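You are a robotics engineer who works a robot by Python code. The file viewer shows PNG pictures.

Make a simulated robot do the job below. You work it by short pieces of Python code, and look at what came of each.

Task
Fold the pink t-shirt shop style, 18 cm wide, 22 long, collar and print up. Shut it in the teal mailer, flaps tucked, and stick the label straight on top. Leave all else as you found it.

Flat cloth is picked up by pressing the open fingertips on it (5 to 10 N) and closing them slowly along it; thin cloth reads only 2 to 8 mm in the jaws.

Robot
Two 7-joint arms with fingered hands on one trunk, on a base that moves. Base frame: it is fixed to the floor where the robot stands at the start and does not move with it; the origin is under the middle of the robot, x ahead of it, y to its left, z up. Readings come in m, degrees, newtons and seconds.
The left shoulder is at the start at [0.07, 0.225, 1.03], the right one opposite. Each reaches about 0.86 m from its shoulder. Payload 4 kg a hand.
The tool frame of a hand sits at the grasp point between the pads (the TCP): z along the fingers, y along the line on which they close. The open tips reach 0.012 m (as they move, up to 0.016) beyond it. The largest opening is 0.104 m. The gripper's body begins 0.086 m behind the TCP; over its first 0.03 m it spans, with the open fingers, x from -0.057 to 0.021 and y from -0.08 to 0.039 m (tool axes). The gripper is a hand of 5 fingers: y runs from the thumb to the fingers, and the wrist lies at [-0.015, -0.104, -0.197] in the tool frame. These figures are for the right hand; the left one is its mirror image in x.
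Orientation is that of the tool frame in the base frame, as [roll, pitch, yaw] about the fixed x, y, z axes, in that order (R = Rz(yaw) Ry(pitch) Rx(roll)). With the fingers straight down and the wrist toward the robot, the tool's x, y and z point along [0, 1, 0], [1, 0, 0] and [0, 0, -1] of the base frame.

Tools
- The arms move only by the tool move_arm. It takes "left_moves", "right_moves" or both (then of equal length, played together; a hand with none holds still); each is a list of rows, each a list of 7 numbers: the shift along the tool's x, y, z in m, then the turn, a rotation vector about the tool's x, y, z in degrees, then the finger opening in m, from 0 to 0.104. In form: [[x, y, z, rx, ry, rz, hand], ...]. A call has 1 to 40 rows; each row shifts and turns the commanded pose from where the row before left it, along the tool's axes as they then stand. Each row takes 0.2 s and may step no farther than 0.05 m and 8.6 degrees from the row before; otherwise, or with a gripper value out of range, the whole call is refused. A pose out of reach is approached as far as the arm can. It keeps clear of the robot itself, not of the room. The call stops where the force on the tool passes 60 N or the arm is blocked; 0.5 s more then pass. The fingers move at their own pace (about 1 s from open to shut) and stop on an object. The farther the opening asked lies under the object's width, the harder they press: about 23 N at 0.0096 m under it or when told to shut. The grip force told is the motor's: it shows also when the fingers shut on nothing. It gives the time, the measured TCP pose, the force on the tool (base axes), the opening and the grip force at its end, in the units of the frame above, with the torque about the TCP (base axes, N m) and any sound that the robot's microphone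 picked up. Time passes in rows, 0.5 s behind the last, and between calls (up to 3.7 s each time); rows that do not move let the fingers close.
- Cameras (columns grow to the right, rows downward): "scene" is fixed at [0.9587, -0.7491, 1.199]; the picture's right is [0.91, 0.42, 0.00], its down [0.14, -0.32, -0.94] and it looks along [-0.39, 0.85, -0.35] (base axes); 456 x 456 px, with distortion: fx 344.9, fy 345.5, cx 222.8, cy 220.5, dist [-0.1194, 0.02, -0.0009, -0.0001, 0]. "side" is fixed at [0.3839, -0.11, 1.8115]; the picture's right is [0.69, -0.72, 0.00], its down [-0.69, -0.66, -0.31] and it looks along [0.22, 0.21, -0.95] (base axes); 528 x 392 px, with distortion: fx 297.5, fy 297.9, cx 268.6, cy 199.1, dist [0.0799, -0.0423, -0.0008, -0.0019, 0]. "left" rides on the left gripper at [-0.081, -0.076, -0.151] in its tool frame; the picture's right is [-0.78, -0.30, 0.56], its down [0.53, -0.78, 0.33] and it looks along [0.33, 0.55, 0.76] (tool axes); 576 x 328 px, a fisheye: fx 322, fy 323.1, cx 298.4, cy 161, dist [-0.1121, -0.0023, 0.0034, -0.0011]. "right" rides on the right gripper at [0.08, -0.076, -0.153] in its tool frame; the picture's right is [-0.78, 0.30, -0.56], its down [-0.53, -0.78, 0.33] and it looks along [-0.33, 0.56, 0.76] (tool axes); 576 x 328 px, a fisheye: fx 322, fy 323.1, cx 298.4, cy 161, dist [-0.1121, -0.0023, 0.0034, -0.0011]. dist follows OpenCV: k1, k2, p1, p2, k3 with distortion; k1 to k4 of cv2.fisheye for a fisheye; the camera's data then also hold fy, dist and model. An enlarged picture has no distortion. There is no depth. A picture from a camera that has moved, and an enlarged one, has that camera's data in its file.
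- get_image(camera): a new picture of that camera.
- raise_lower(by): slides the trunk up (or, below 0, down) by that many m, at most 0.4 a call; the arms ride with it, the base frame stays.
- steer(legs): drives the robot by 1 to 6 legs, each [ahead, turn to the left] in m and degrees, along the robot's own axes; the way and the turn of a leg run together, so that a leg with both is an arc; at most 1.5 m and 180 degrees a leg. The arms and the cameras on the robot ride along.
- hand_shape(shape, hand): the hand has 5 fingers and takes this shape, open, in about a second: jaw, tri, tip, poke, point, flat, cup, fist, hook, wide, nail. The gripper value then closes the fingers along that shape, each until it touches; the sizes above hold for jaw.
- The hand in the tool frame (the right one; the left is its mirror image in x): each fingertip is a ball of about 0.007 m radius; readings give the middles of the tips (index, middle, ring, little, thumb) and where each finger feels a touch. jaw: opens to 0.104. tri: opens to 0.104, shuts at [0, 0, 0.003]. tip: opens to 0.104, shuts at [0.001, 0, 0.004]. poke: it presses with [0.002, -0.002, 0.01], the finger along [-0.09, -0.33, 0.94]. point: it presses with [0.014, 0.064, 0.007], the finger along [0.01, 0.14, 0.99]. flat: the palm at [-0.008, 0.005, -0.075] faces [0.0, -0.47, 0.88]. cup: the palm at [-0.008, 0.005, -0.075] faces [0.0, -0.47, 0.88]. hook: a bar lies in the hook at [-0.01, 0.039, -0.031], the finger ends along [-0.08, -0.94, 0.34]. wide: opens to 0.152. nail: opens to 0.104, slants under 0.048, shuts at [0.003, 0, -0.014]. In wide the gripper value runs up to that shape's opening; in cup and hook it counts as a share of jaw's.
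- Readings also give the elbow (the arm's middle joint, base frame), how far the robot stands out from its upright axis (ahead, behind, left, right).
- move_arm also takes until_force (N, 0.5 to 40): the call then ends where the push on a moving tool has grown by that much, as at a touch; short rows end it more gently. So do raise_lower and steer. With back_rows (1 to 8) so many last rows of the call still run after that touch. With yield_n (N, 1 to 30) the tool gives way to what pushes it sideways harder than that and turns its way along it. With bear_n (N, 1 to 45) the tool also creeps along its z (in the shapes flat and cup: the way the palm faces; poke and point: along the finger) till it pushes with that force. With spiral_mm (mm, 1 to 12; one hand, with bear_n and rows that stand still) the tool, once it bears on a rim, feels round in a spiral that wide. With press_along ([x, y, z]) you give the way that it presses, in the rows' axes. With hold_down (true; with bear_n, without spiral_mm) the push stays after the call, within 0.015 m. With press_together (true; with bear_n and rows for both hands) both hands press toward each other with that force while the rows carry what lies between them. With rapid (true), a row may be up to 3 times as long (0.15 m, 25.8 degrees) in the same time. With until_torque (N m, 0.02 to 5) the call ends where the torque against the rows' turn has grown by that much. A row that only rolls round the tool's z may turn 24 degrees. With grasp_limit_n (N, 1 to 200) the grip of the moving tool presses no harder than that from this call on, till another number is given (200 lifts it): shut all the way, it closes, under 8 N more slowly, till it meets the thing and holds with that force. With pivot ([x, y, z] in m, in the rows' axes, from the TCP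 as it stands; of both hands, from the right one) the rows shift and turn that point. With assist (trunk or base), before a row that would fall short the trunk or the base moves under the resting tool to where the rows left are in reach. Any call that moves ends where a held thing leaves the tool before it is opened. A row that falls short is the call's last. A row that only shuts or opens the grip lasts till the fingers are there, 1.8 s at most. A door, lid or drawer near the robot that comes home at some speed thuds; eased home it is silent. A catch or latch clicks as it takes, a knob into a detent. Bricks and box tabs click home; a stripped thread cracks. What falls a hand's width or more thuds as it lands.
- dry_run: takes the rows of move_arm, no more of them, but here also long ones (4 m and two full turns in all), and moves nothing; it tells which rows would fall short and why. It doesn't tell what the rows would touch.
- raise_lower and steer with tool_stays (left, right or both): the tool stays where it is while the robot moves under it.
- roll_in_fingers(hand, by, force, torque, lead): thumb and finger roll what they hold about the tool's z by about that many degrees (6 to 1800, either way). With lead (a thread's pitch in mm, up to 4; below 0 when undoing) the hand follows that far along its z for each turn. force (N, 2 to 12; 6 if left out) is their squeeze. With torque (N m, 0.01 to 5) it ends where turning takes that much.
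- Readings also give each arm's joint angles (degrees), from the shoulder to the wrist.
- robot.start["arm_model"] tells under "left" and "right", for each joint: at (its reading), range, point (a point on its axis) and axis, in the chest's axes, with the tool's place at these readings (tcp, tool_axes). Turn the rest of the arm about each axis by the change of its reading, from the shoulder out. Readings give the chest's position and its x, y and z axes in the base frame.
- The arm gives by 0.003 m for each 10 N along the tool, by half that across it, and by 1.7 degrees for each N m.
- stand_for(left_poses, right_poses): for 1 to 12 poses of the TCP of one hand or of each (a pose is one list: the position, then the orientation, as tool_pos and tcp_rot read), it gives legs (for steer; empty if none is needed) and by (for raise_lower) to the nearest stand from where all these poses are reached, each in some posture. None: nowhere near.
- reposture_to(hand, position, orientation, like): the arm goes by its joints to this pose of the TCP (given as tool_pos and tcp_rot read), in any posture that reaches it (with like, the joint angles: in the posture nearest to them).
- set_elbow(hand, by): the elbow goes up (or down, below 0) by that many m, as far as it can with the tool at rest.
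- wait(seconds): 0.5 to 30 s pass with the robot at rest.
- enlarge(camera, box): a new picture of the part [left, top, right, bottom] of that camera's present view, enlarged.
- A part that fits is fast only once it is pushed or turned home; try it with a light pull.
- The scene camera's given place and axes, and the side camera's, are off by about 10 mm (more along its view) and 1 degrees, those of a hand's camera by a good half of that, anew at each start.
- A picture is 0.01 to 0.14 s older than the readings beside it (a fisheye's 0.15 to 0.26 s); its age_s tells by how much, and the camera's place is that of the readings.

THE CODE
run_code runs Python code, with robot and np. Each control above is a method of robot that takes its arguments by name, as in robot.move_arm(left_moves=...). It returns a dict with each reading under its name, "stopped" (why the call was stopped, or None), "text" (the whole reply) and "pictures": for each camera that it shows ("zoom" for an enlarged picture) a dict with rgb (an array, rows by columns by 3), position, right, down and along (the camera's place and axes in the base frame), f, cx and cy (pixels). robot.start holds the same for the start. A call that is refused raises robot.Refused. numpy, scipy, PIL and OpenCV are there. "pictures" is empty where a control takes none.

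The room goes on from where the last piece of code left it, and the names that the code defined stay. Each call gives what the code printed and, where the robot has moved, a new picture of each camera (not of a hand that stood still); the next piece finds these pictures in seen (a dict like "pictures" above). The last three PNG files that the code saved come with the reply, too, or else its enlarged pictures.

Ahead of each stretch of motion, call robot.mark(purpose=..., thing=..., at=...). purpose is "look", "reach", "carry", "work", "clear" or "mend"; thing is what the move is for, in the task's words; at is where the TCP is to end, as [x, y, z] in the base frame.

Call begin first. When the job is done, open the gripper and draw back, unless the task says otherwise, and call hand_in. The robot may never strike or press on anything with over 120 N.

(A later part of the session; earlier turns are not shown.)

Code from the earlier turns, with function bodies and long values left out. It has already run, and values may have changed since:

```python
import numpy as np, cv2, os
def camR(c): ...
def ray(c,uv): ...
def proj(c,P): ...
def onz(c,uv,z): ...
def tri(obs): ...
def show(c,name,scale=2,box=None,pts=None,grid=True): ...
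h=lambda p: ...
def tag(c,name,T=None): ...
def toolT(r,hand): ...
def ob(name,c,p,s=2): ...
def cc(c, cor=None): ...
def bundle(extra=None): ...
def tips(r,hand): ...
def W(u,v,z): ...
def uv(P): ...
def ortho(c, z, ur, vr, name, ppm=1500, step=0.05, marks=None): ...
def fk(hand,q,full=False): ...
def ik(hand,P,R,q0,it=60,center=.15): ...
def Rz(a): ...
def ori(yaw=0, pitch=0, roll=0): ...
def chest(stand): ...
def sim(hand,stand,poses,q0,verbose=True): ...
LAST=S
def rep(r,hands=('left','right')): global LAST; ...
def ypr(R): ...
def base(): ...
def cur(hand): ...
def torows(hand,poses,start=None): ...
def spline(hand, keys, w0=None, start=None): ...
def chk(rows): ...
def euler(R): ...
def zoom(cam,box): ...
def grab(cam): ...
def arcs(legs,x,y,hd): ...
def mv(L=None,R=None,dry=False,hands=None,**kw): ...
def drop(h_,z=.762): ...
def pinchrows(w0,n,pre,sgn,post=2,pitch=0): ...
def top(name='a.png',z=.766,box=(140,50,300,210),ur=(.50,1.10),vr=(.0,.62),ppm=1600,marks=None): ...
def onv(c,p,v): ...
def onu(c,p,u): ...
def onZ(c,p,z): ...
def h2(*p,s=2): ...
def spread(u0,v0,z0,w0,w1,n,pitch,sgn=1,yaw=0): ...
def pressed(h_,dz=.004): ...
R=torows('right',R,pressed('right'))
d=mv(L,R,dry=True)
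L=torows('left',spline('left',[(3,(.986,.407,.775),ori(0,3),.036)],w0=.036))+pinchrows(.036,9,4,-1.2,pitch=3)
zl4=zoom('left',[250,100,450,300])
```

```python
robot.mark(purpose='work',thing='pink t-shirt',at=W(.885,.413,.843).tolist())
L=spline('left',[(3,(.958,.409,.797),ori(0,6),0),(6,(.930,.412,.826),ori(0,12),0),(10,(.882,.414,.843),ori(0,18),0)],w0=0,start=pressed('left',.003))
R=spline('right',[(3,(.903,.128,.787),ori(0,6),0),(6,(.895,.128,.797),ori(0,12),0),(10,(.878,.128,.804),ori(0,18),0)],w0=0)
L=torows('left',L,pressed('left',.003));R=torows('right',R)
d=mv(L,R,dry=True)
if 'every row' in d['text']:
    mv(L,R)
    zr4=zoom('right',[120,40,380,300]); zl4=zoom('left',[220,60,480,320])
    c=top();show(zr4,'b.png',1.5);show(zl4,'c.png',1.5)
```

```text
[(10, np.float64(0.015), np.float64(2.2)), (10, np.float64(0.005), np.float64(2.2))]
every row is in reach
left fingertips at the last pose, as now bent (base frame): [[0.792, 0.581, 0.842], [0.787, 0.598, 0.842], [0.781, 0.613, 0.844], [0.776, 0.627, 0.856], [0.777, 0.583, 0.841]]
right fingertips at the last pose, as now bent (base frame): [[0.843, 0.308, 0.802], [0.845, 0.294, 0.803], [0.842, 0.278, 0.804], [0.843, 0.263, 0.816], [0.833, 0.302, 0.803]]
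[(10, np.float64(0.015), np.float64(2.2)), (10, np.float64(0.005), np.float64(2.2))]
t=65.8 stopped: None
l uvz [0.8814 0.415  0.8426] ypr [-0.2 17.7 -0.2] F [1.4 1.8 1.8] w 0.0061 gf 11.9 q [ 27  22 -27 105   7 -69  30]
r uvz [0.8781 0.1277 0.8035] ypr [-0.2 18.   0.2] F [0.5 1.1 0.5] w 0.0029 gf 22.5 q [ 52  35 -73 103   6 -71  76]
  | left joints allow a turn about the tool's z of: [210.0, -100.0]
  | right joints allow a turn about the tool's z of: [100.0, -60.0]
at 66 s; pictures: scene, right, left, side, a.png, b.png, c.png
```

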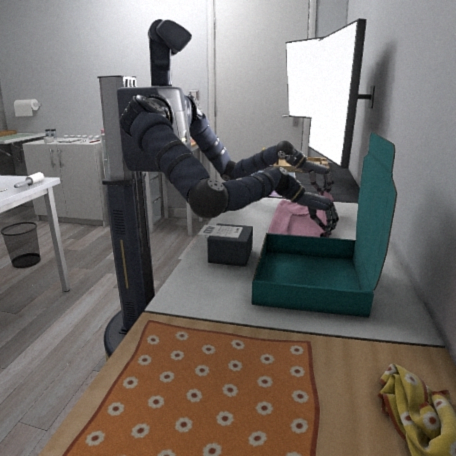

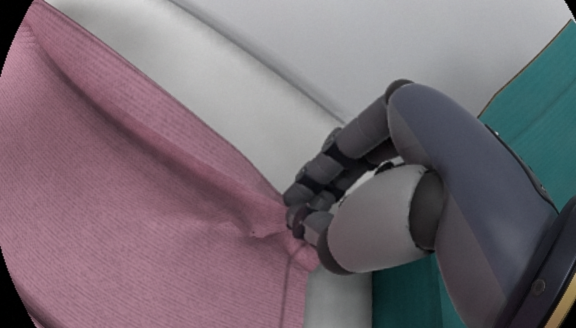

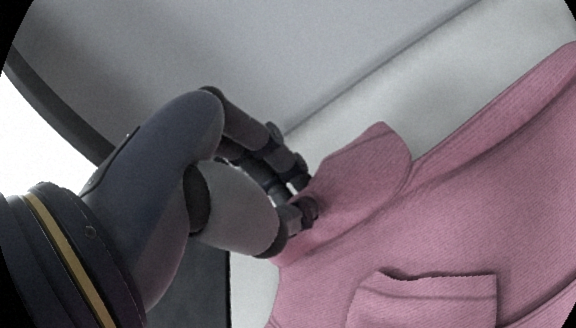

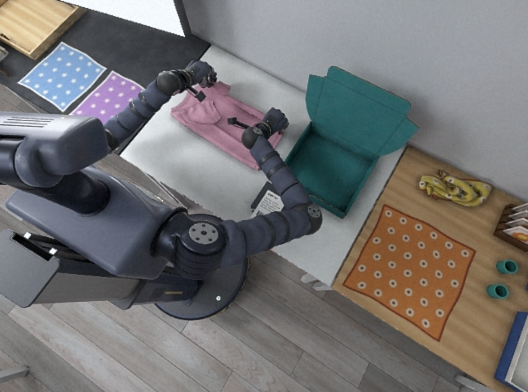

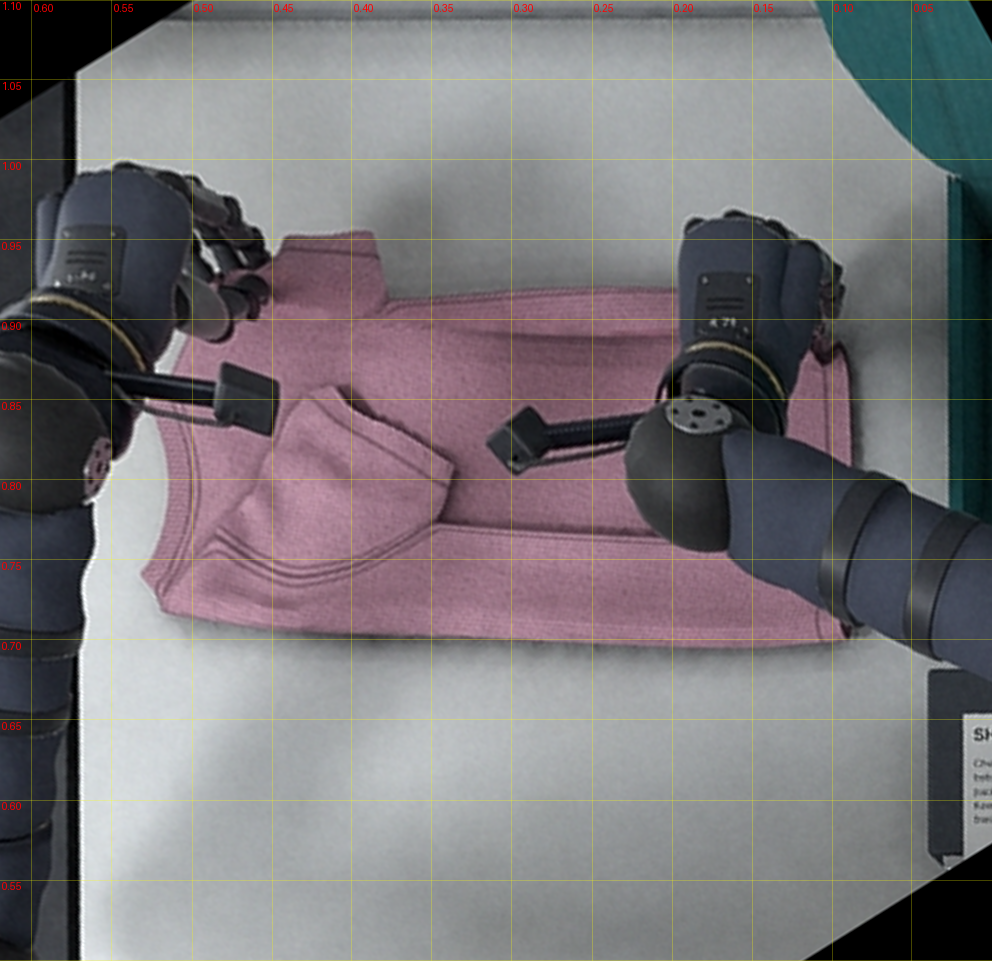

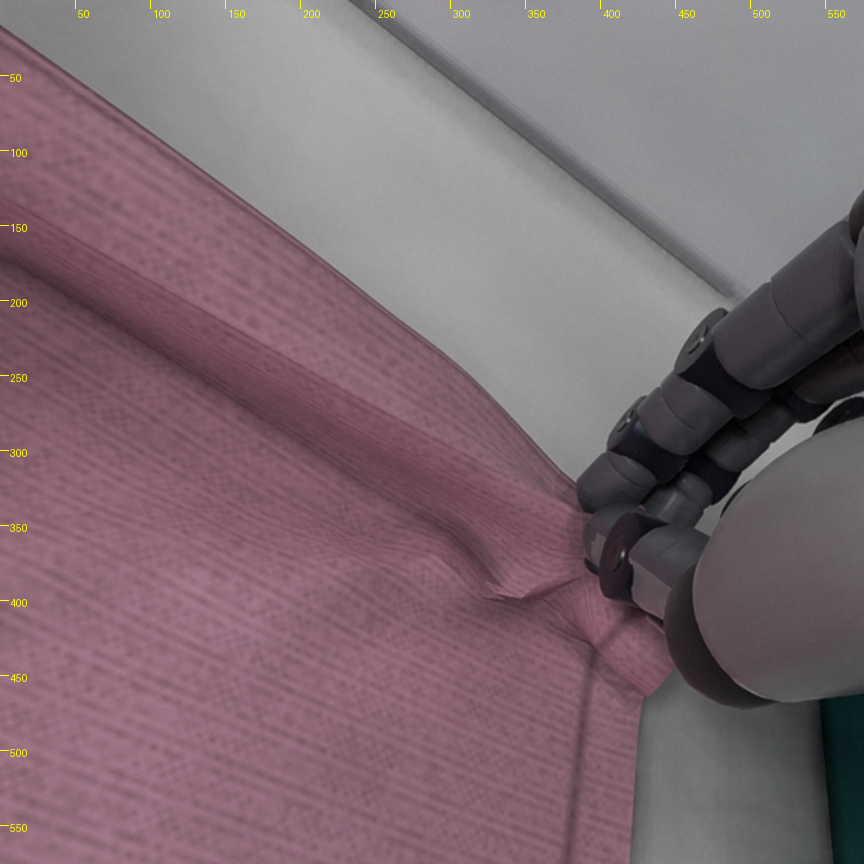

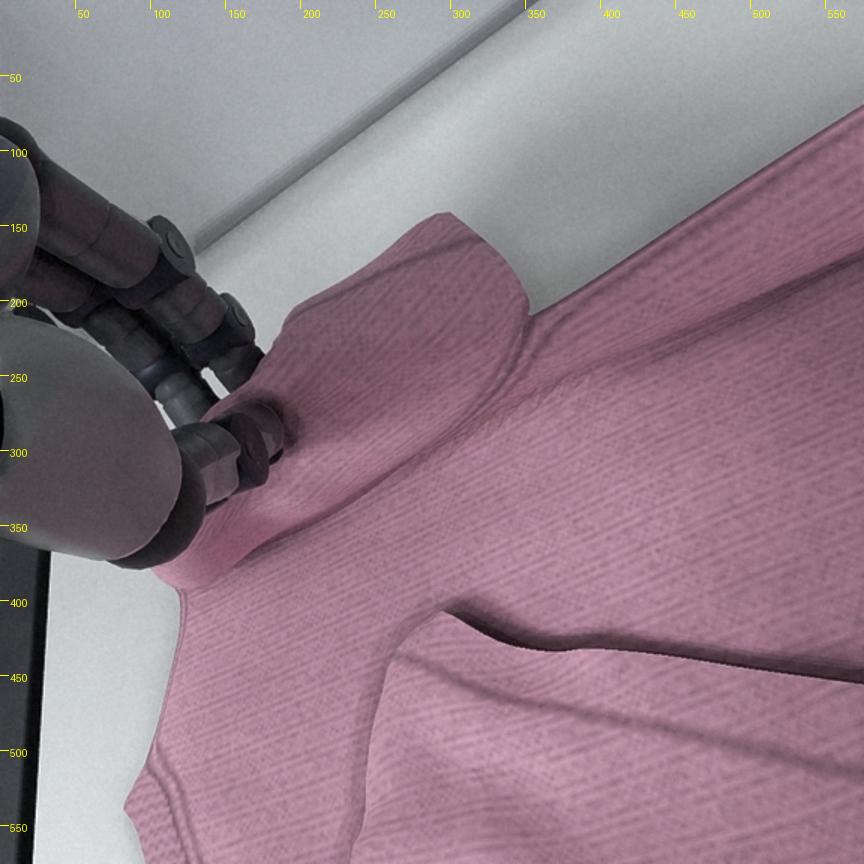

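```python
robot.mark(purpose='work',thing='pink t-shirt',at=W(.812,.414,.795).tolist())
L=spline('left',[(4,(.846,.414,.832),ori(0,21),0),(7,(.823,.414,.811),ori(0,22),0),(10,(.810,.414,.796),ori(0,22),0)],w0=0)
R=spline('right',[(4,(.861,.128,.801),ori(0,21),0),(7,(.850,.128,.795),ori(0,22),0),(10,(.843,.128,.789),ori(0,22),0)],w0=0)
d=mv(L,R,dry=True)
if 'every row' in d['text']:
    mv(L,R)
    a=zoom('scene',[260,185,360,255]); zl4=zoom('left',[220,60,480,320])
    c=top();show(a,'b.png',2);show(zl4,'c.png',1.5)
```

```text
[(10, np.float64(0.011), np.float64(1.1)), (10, np.float64(0.005), np.float64(0.9))]
every row is in reach
left fingertips at the last pose, as now bent (base frame): [[0.722, 0.566, 0.796], [0.717, 0.582, 0.795], [0.708, 0.597, 0.797], [0.703, 0.611, 0.809], [0.706, 0.568, 0.793]]
right fingertips at the last pose, as now bent (base frame): [[0.809, 0.301, 0.789], [0.811, 0.287, 0.789], [0.808, 0.271, 0.79], [0.808, 0.256, 0.802], [0.798, 0.295, 0.788]]
[(10, np.float64(0.011), np.float64(1.1)), (10, np.float64(0.005), np.float64(0.9))]
t=68.6 stopped: None
l uvz [0.8099 0.4144 0.7956] ypr [ 0.  21.9  0.2] F [1.2 1.8 3.6] w 0.0061 gf 12.1 q [ 10  26 -28 116  -4 -62  37]
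r uvz [0.8438 0.1284 0.7894] ypr [ 0.2 21.7 -0.4] F [ 0.7 -0.7  1.6] w 0.0029 gf 22.7 q [ 47  37 -76 109  -4 -73  81]
  | left joints allow a turn about the tool's z of: [270.0, -60.0]
  | right joints allow a turn about the tool's z of: [90.0, -80.0]
at 69 s; pictures: scene, right, left, side, a.png, b.png, c.png
```

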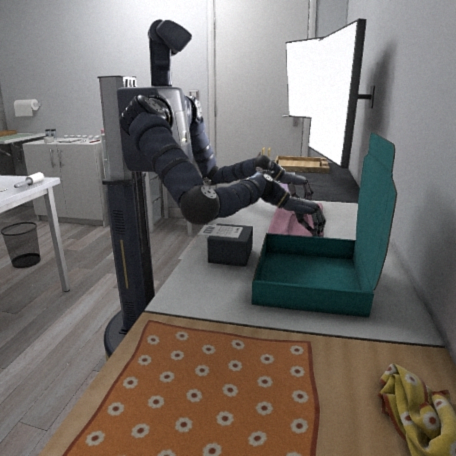

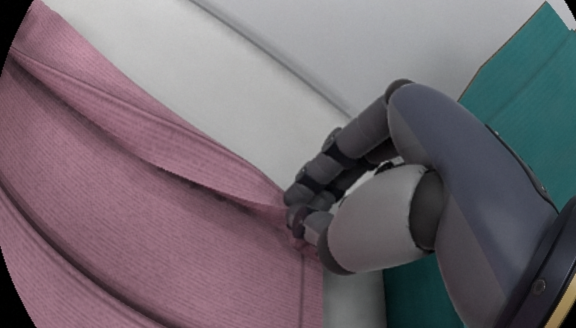

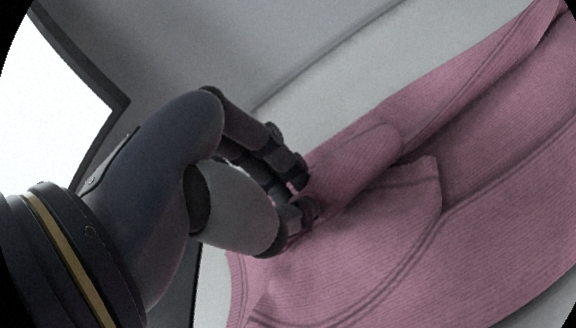

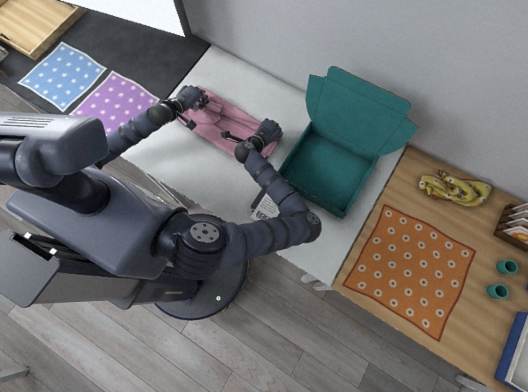

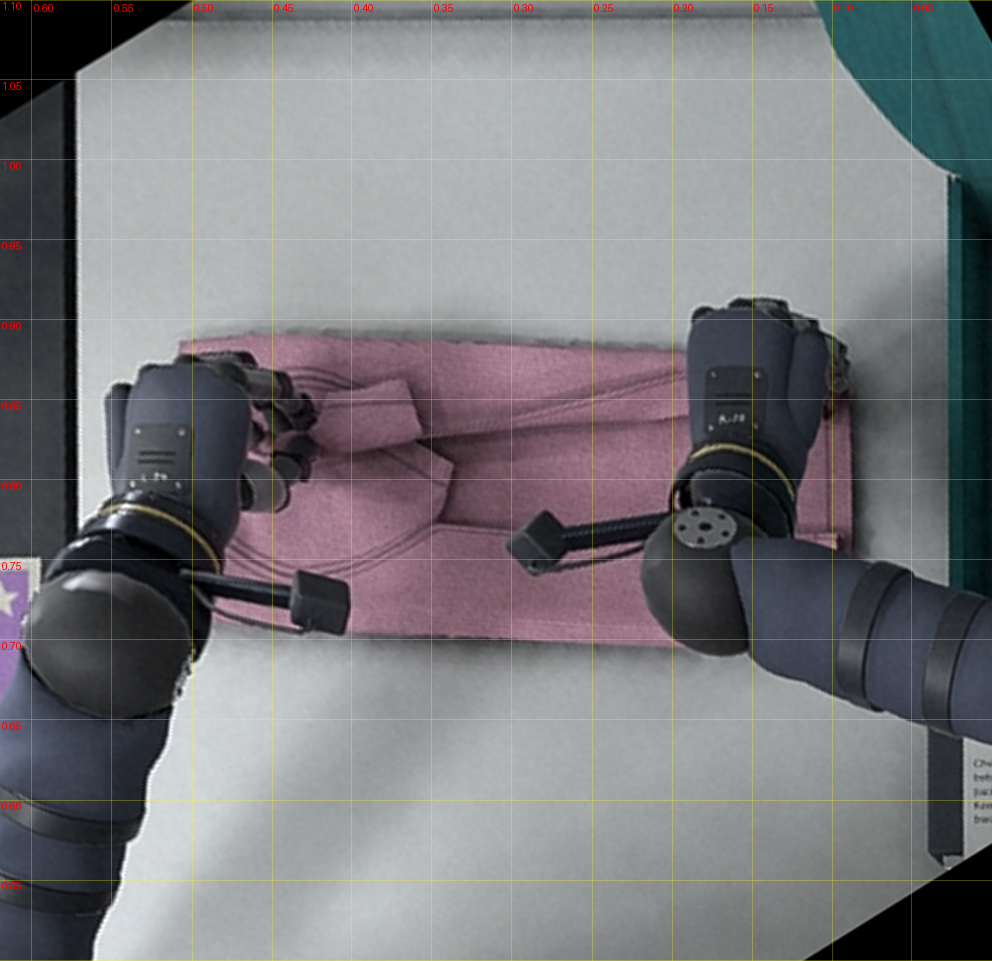

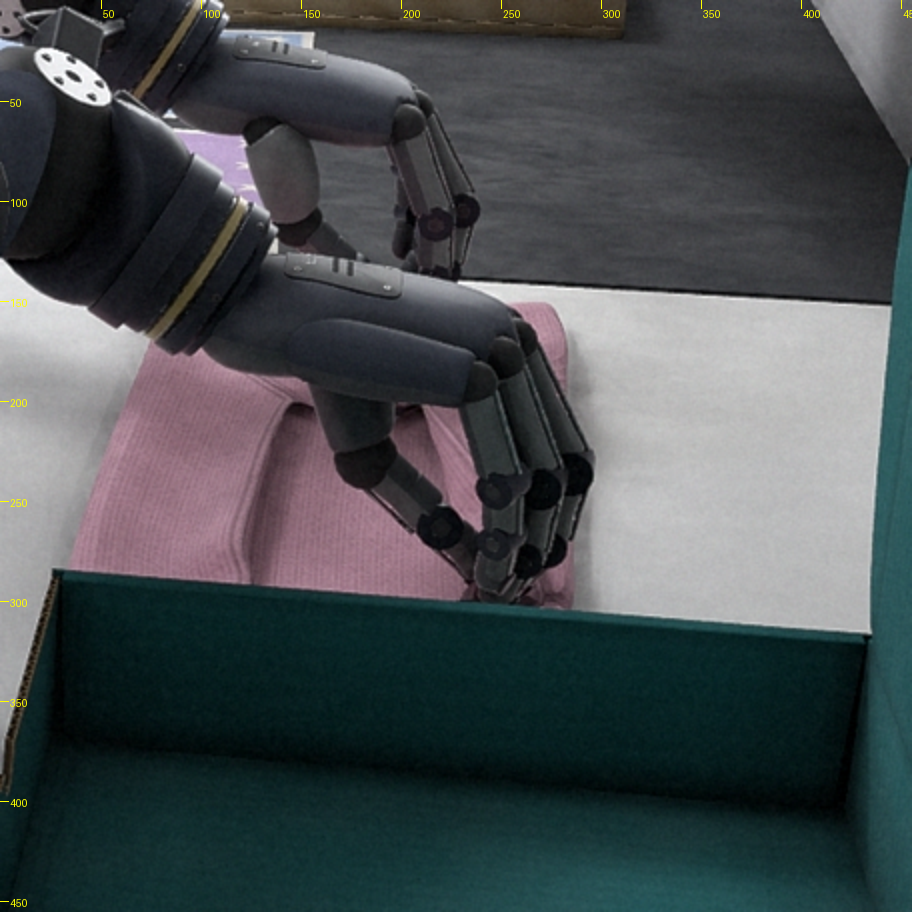

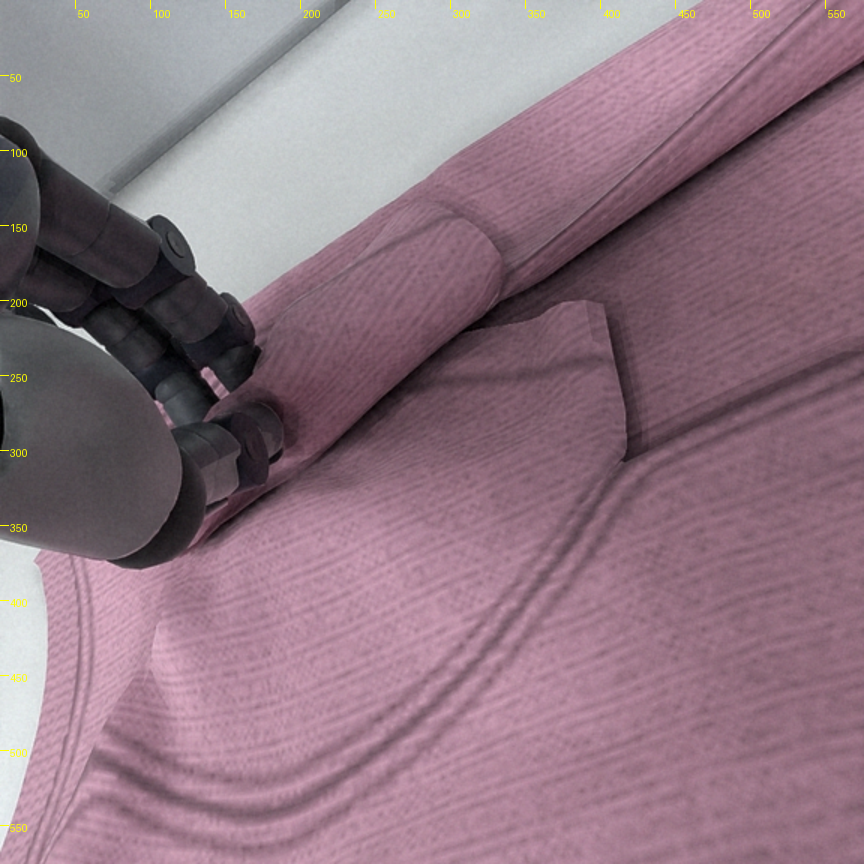

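```python
robot.mark(purpose='clear',thing='pink t-shirt',at=W(.74,.414,.815).tolist())
L=spline('left',[(3,(.800,.413,.792),ori(0,12),.02),(7,(.770,.410,.788),ori(0,0),.024),(11,(.725,.408,.789),ori(0,-3),.024),(14,(.735,.410,.825),ori(0,-3),.02)],w0=0)
R=spline('right',[(3,(.833,.128,.786),ori(0,12),.02),(7,(.806,.128,.783),ori(0,0),.024),(11,(.772,.128,.786),ori(0,-3),.024),(14,(.778,.128,.825),ori(0,-3),.02)],w0=0)
d=mv(L,R,dry=True)
if 'every row' in d['text']:
    mv(L,R)
    zr4=zoom('right',[120,20,380,280]); zl4=zoom('left',[220,0,520,260])
    c=top();show(zr4,'b.png',1.5);show(zl4,'c.png',1.5)
```

```text
[(14, np.float64(0.018), np.float64(3.6)), (14, np.float64(0.018), np.float64(3.6))]
every row is in reach
left fingertips at the last pose, as now bent (base frame): [[0.649, 0.547, 0.82], [0.643, 0.563, 0.821], [0.636, 0.578, 0.825], [0.636, 0.593, 0.837], [0.633, 0.549, 0.824]]
right fingertips at the last pose, as now bent (base frame): [[0.744, 0.287, 0.82], [0.745, 0.273, 0.821], [0.744, 0.257, 0.824], [0.748, 0.243, 0.836], [0.734, 0.281, 0.825]]
[(14, np.float64(0.018), np.float64(3.6)), (14, np.float64(0.018), np.float64(3.6))]
t=72.2 stopped: None
l uvz [0.735  0.4105 0.8253] ypr [-0.2 -3.   0. ] F [-0.1  2.1  0.7] w 0.0208 gf 0.0 q [ 19  26 -26 124  17 -98  33]
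r uvz [0.7775 0.1277 0.8245] ypr [ 0.1 -2.9  0.1] F [-0.9 -0.4 -0.7] w 0.0205 gf 0.1 q [ 55  38 -70 116  32 -88  72]
  | left joints allow a turn about the tool's z of: [230.0, -30.0]
  | right joints allow a turn about the tool's z of: [100.0, -230.0]
at 72 s; pictures: scene, right, left, side, a.png, b.png, c.png
```

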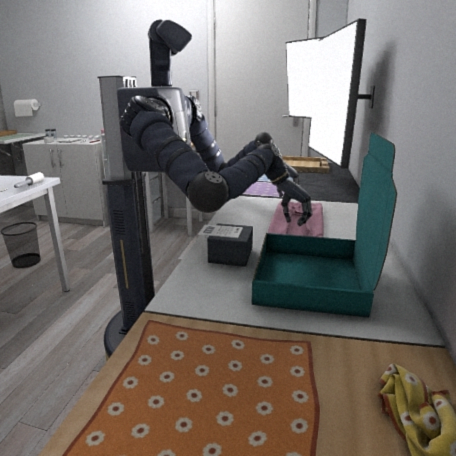

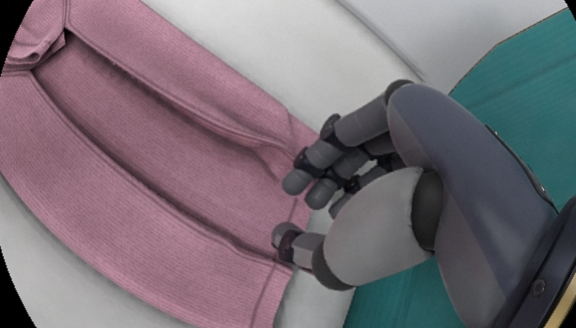

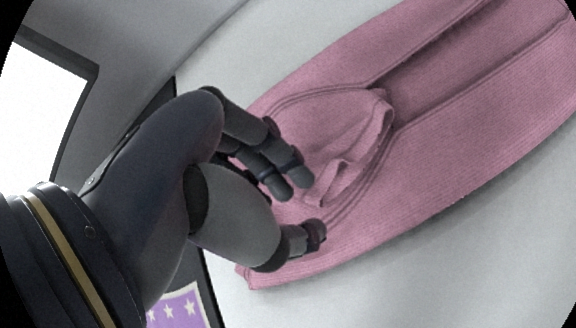

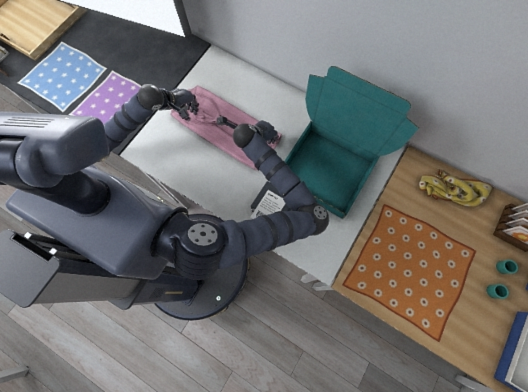

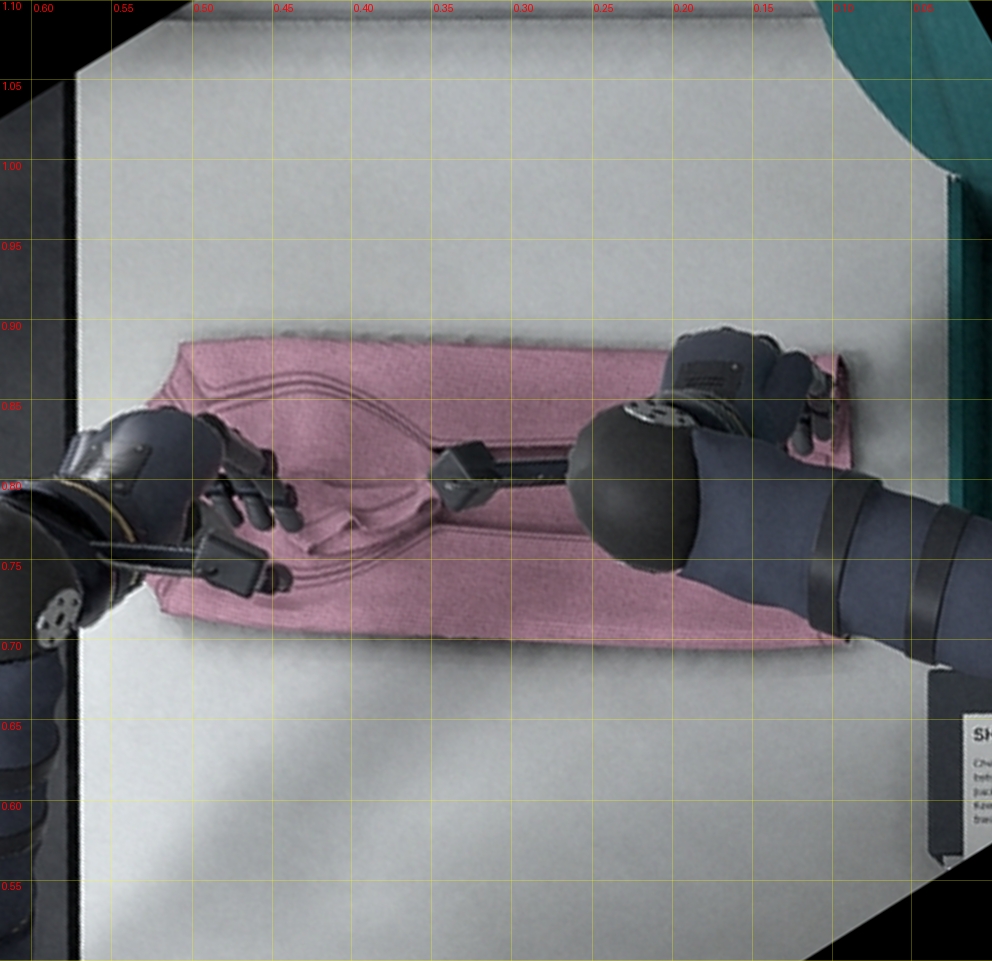

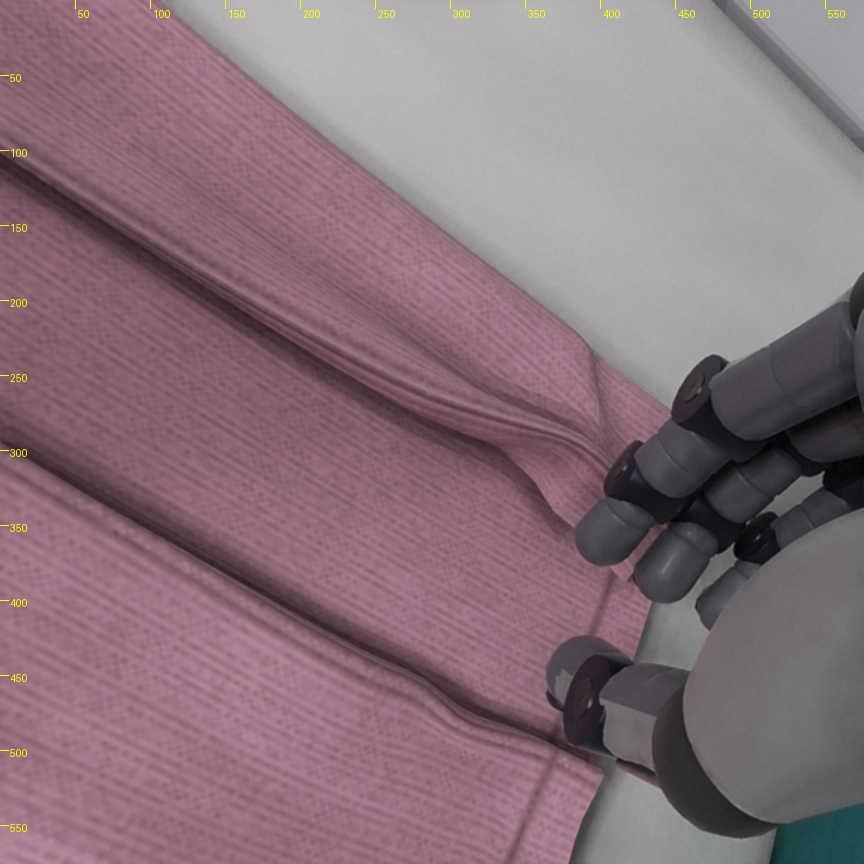

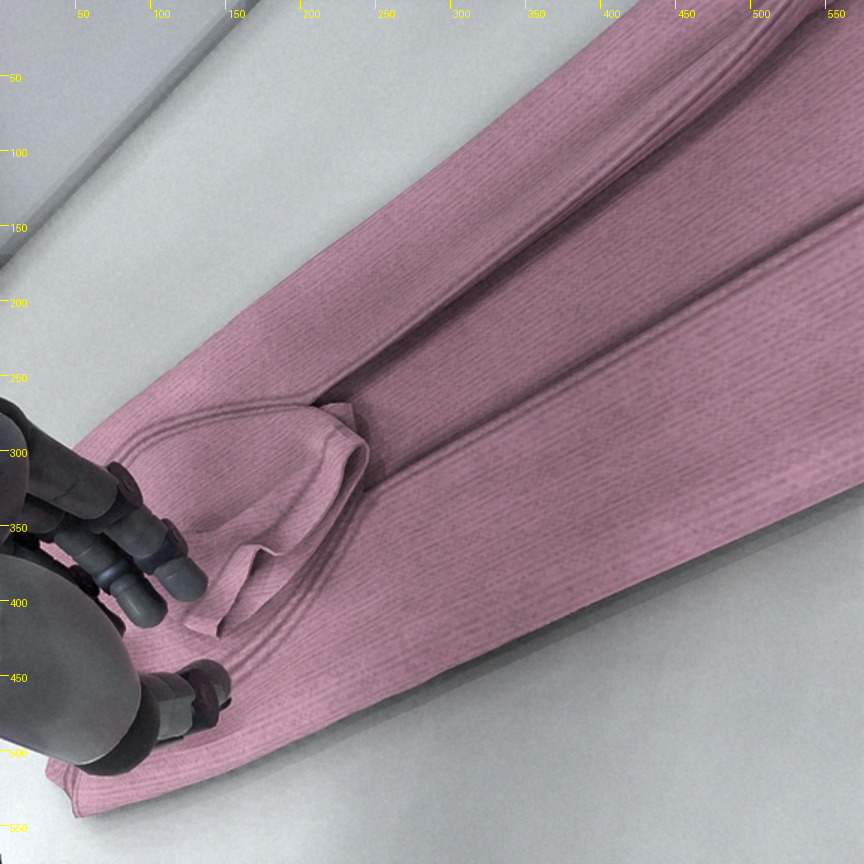

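```python
ortho(zr4,.772,(.68,.92),(.05,.32),'a.png',ppm=3500,step=.02)
ortho(zl4,.774,(.68,.92),(.2,.55),'b.png',ppm=3000,step=.02)
a=zoom('scene',[270,190,335,245]);show(a,'c.png',2)
```

```text
at 72 s; pictures: a.png, b.png, c.png
```

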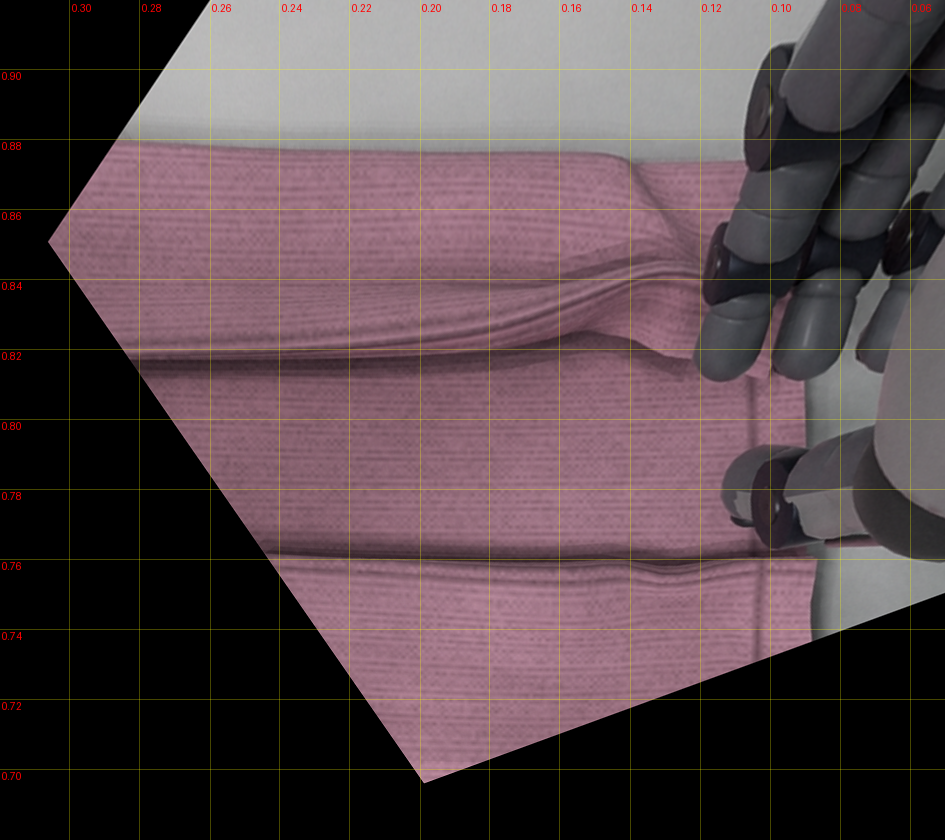

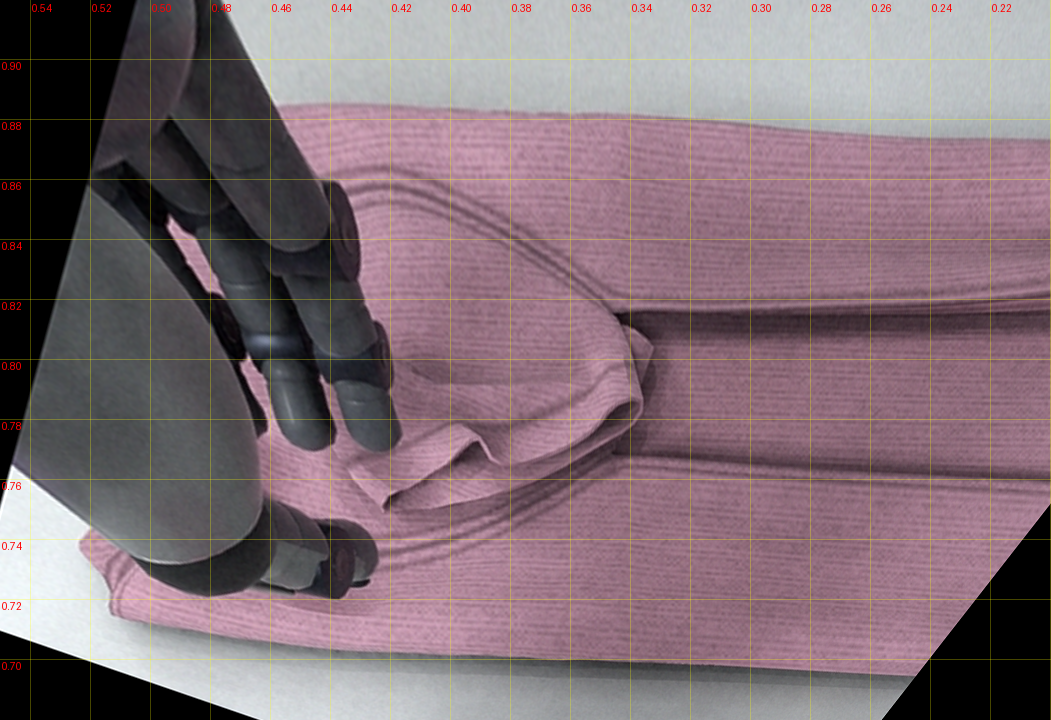

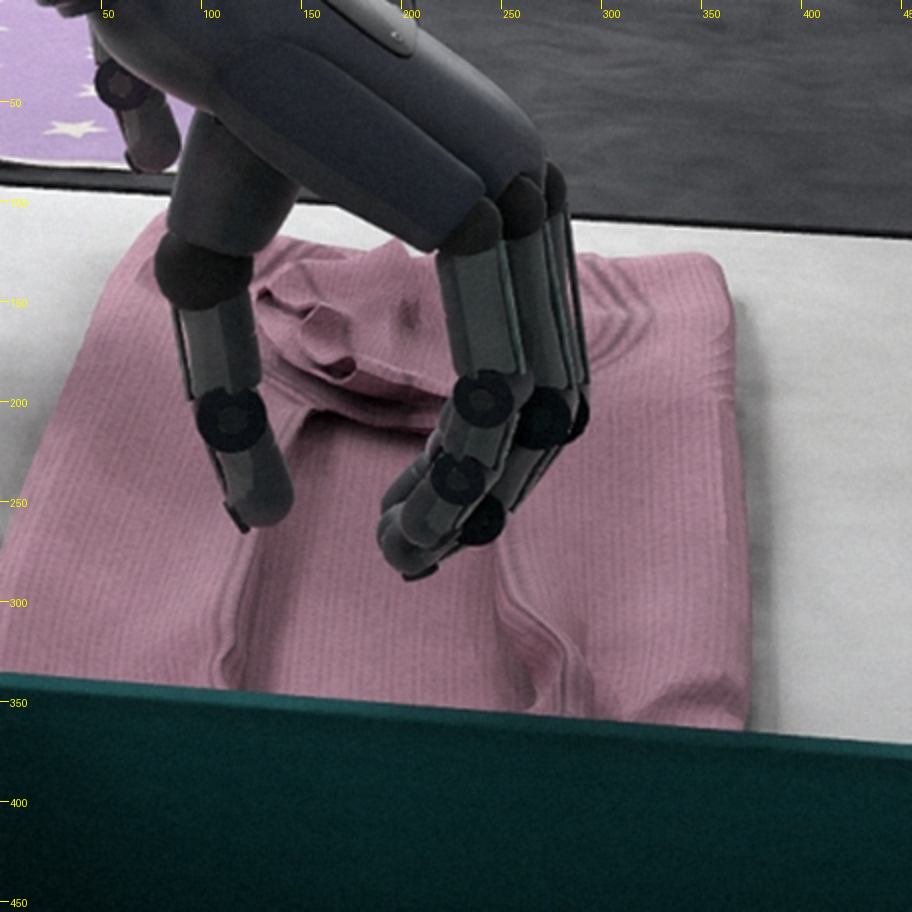

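```python
robot.mark(purpose='reach',thing='pink t-shirt',at=W(.848,.116,.795).tolist())
L=spline('left',[(5,(.785,.36,.84),ori(-25,0),.03),(11,(.842,.21,.84),ori(-65,2),.036),(15,(.848,.125,.815),ori(-88,2),.036),(18,(.848,.116,.795),ori(-90,2),.036)],w0=.02)
R=spline('right',[(5,(.755,.122,.83),ori(30,0),.03),(11,(.727,.118,.825),ori(72,2),.036),(15,(.722,.116,.81),ori(89,3),.036),(18,(.722,.116,.795),ori(90,3),.036)],w0=.02)
d=mv(L,R,dry=True)
L2=L+spline('left',[(4,(.848,.14,.80),ori(-90,0),0),(10,(.848,.31,.92),ori(-90,10),0),(18,(.848,.48,.80),ori(-90,20),0)],start=L[-1][:2])
R2=R+spline('right',[(4,(.722,.14,.80),ori(90,0),0),(10,(.722,.31,.92),ori(90,-10),0),(18,(.722,.48,.80),ori(90,-15),0)],start=R[-1][:2])
d2=mv(L2,R2,dry=True)
```

```text
[(18, np.float64(0.03), np.float64(7.2)), (18, np.float64(0.006), np.float64(7.6))]
every row is in reach
left fingertips at the last pose, as now bent (base frame): [[0.805, 0.267, 0.792], [0.822, 0.27, 0.792], [0.838, 0.274, 0.796], [0.853, 0.276, 0.809], [0.804, 0.303, 0.792]]
right fingertips at the last pose, as now bent (base frame): [[0.674, 0.276, 0.792], [0.691, 0.28, 0.792], [0.707, 0.284, 0.796], [0.721, 0.288, 0.808], [0.687, 0.243, 0.791]]
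[(36, np.float64(0.045), np.float64(7.2)), (36, np.float64(0.045), np.float64(7.6))]
every row is in reach
left fingertips at the last pose, as now bent (base frame): [[0.731, 0.623, 0.802], [0.748, 0.626, 0.802], [0.763, 0.631, 0.805], [0.777, 0.637, 0.818], [0.73, 0.657, 0.791]]
right fingertips at the last pose, as now bent (base frame): [[0.601, 0.631, 0.792], [0.617, 0.634, 0.792], [0.634, 0.64, 0.796], [0.647, 0.647, 0.807], [0.613, 0.599, 0.802]]
at 72 s; pictures: scene, side
```

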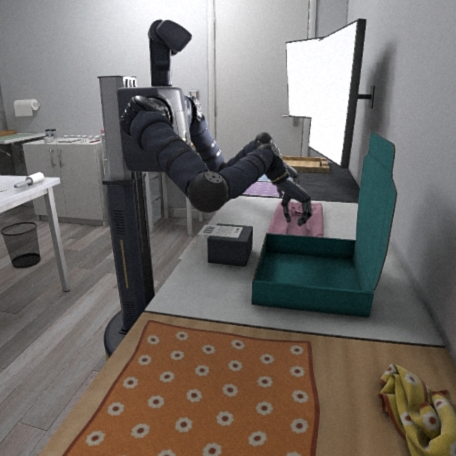

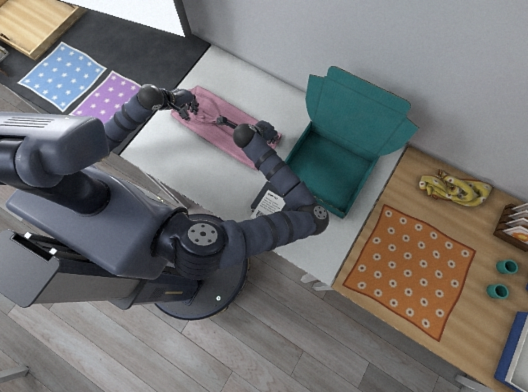

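```python
mv(L,R)
for h_ in('left','right'): print(h_,uv(tips(LAST,h_)))
zr4=zoom('right',[160,100,400,328]); zl4=zoom('left',[230,80,470,320])
c=top();show(zr4,'b.png',1.5,pts=proj(cc(zr4),drop('right',.767)));show(zl4,'c.png',1.5,pts=proj(cc(zl4),drop('left',.767)))
```

```text
[(18, np.float64(0.03), np.float64(7.2)), (18, np.float64(0.006), np.float64(7.6))]
t=76.4 stopped: None
l uvz [0.8491 0.1157 0.7957] ypr [-89.7   2.2   0. ] F [-3.   3.7  4.3] w 0.0355 gf 0.1 q [ 60  -5 -56  48  76 -68 -55]
r uvz [0.7224 0.116  0.795 ] ypr [90.   3.3  0. ] F [ 0.9 -1.3 -3.5] w 0.0365 gf 0.1 q [ 58  52 -76 105  96 -53 -46]
  | left joints allow a turn about the tool's z of: [20.0, -110.0]
  | right joints allow a turn about the tool's z of: [180.0, -100.0]
left [[0.8435 0.0908 0.7919]
 [0.861  0.0903 0.7924]
 [0.8762 0.0909 0.7973]
 [0.8923 0.0892 0.8089]
 [0.8502 0.1409 0.7917]]
right [[0.7165 0.1417 0.7928]
 [0.7335 0.1413 0.792 ]
 [0.7504 0.142  0.7966]
 [0.7651 0.1428 0.8087]
 [0.7236 0.092  0.7915]]
at 76 s; pictures: scene, right, left, side, a.png, b.png, c.png
```

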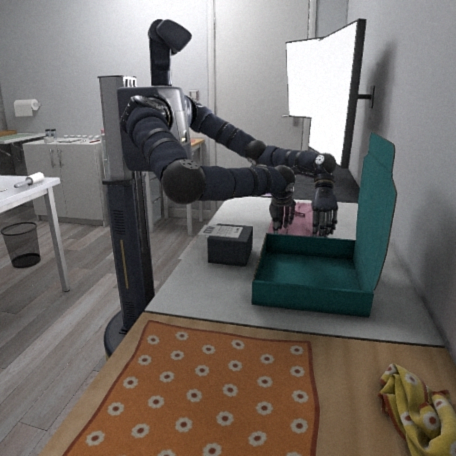

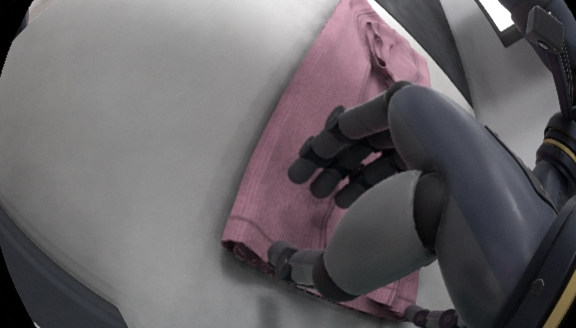

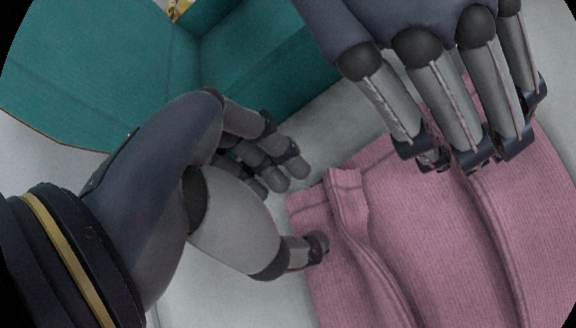

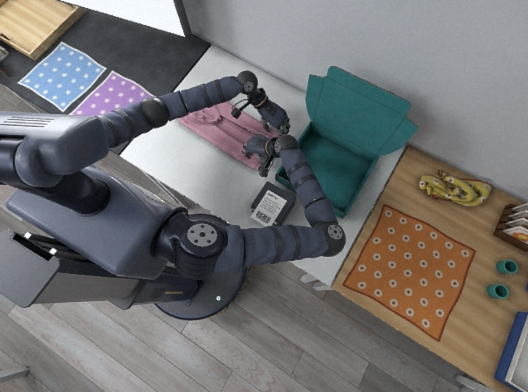

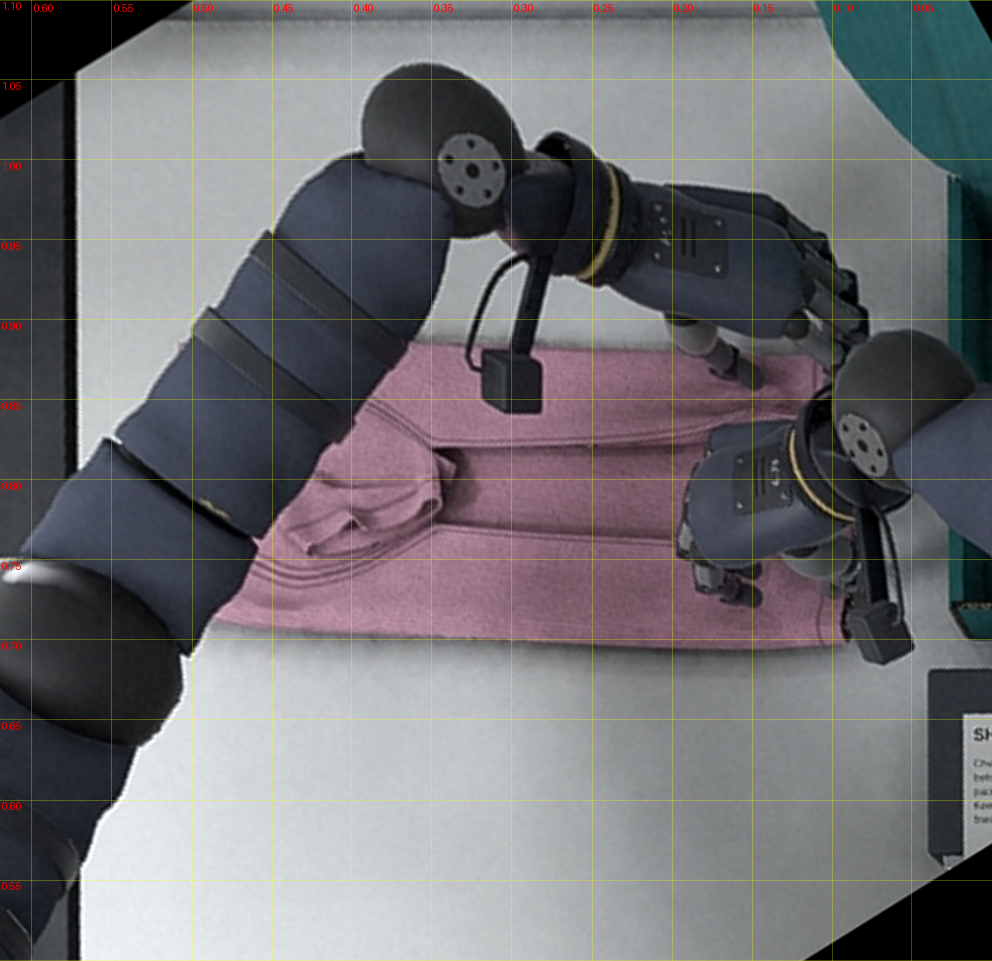

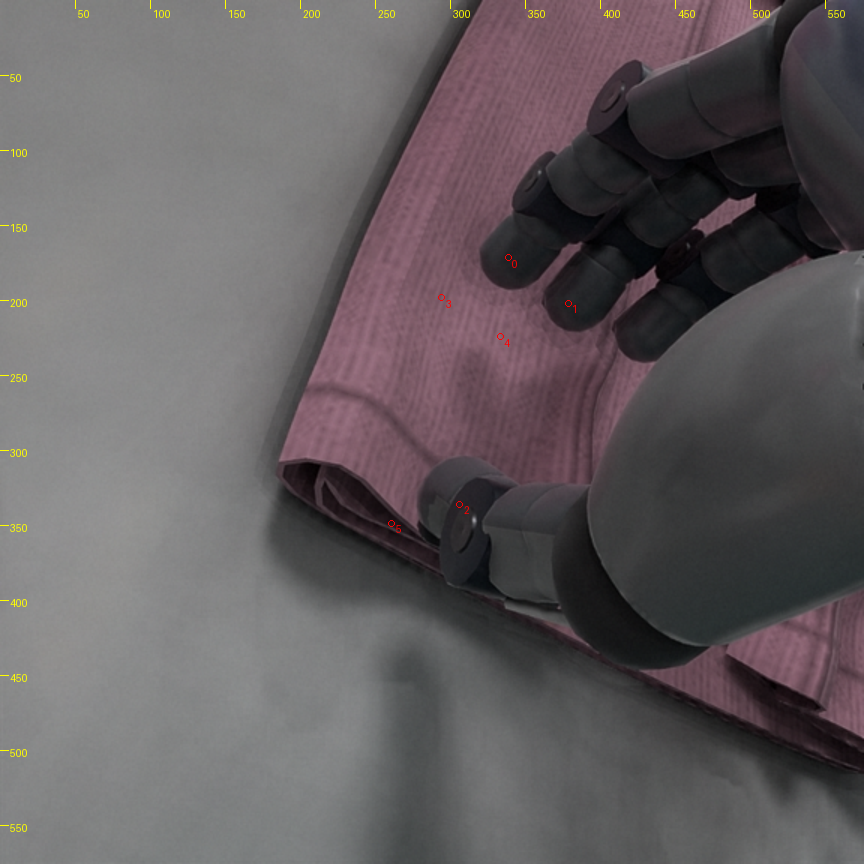

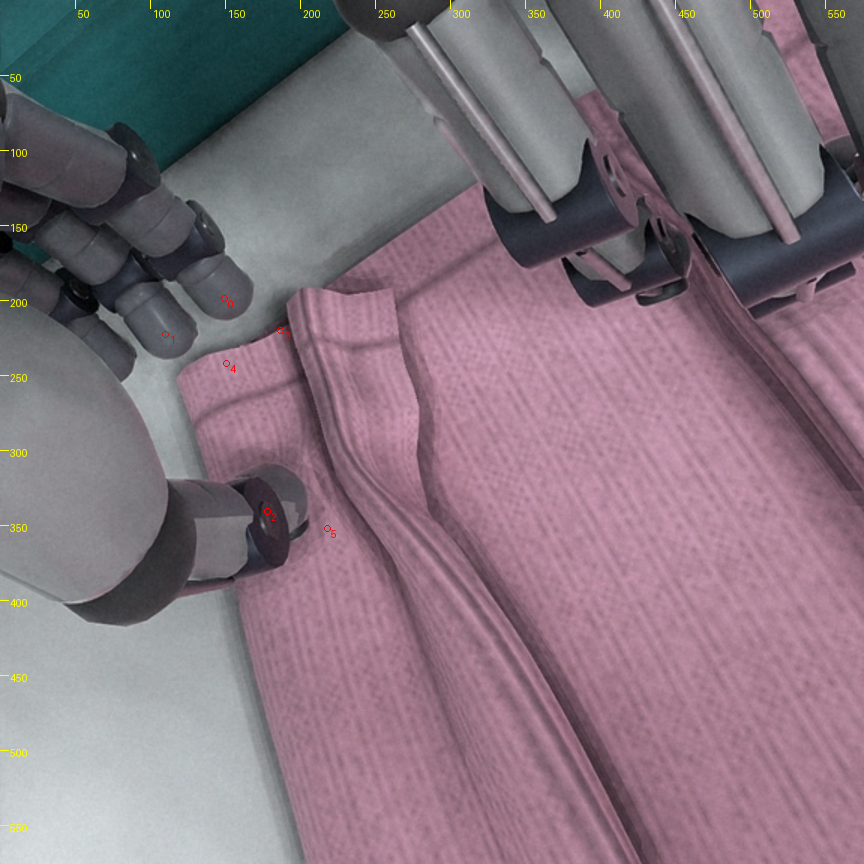

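```python
robot.mark(purpose='reach',thing='pink t-shirt',at=W(.85,.14,.775).tolist())
L=torows('left',spline('left',[(4,(.851,.118,.777),ori(-90,2),.036)],w0=.036))+pinchrows(.036,9,5,-1.15,pitch=2)
R=torows('right',spline('right',[(4,(.722,.118,.777),ori(90,3),.036)],w0=.036))+pinchrows(.036,9,5,1,pitch=3)
mv(L,R,bear_n=8,grasp_limit_n=13)
for h_ in('left','right'): print(h_,uv(tips(LAST,h_)))
zr4=zoom('right',[160,100,400,328]); zl4=zoom('left',[230,80,470,320])
c=top();show(zr4,'b.png',1.5);show(zl4,'c.png',1.5)
```

```text
[(20, np.float64(0.005), np.float64(0.1)), (20, np.float64(0.005), np.float64(0.1))]
t=80.9 stopped: None
l uvz [0.8501 0.138  0.774 ] ypr [-90.2   2.3   0.1] F [-1.7  2.2  8.1] w 0.0086 gf 13.5 q [ 58  -3 -55  47  76 -68 -59]
r uvz [0.7224 0.136  0.7735] ypr [90.   2.9 -0.5] F [ 0.5 -4.5  9.7] w 0.0122 gf 12.8 q [ 56  48 -77 103  92 -51 -45]
  | left_mean force: [-2.23, 1.73, 9.07]
  | right_mean force: [1.89, -3.88, 8.39]
  | left joints allow a turn about the tool's z of: [20.0, -110.0]
  | right joints allow a turn about the tool's z of: [130.0, -110.0]
left [[0.8441 0.1283 0.7714]
 [0.8617 0.1282 0.7713]
 [0.8776 0.1319 0.7745]
 [0.8929 0.1299 0.7861]
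 [0.8491 0.1416 0.7738]]
right [[0.7173 0.1473 0.7707]
 [0.7328 0.147  0.7711]
 [0.75   0.1441 0.7726]
 [0.7649 0.1457 0.786 ]
 [0.7222 0.1293 0.7721]]
at 81 s; pictures: scene, right, left, side, a.png, b.png, c.png
```

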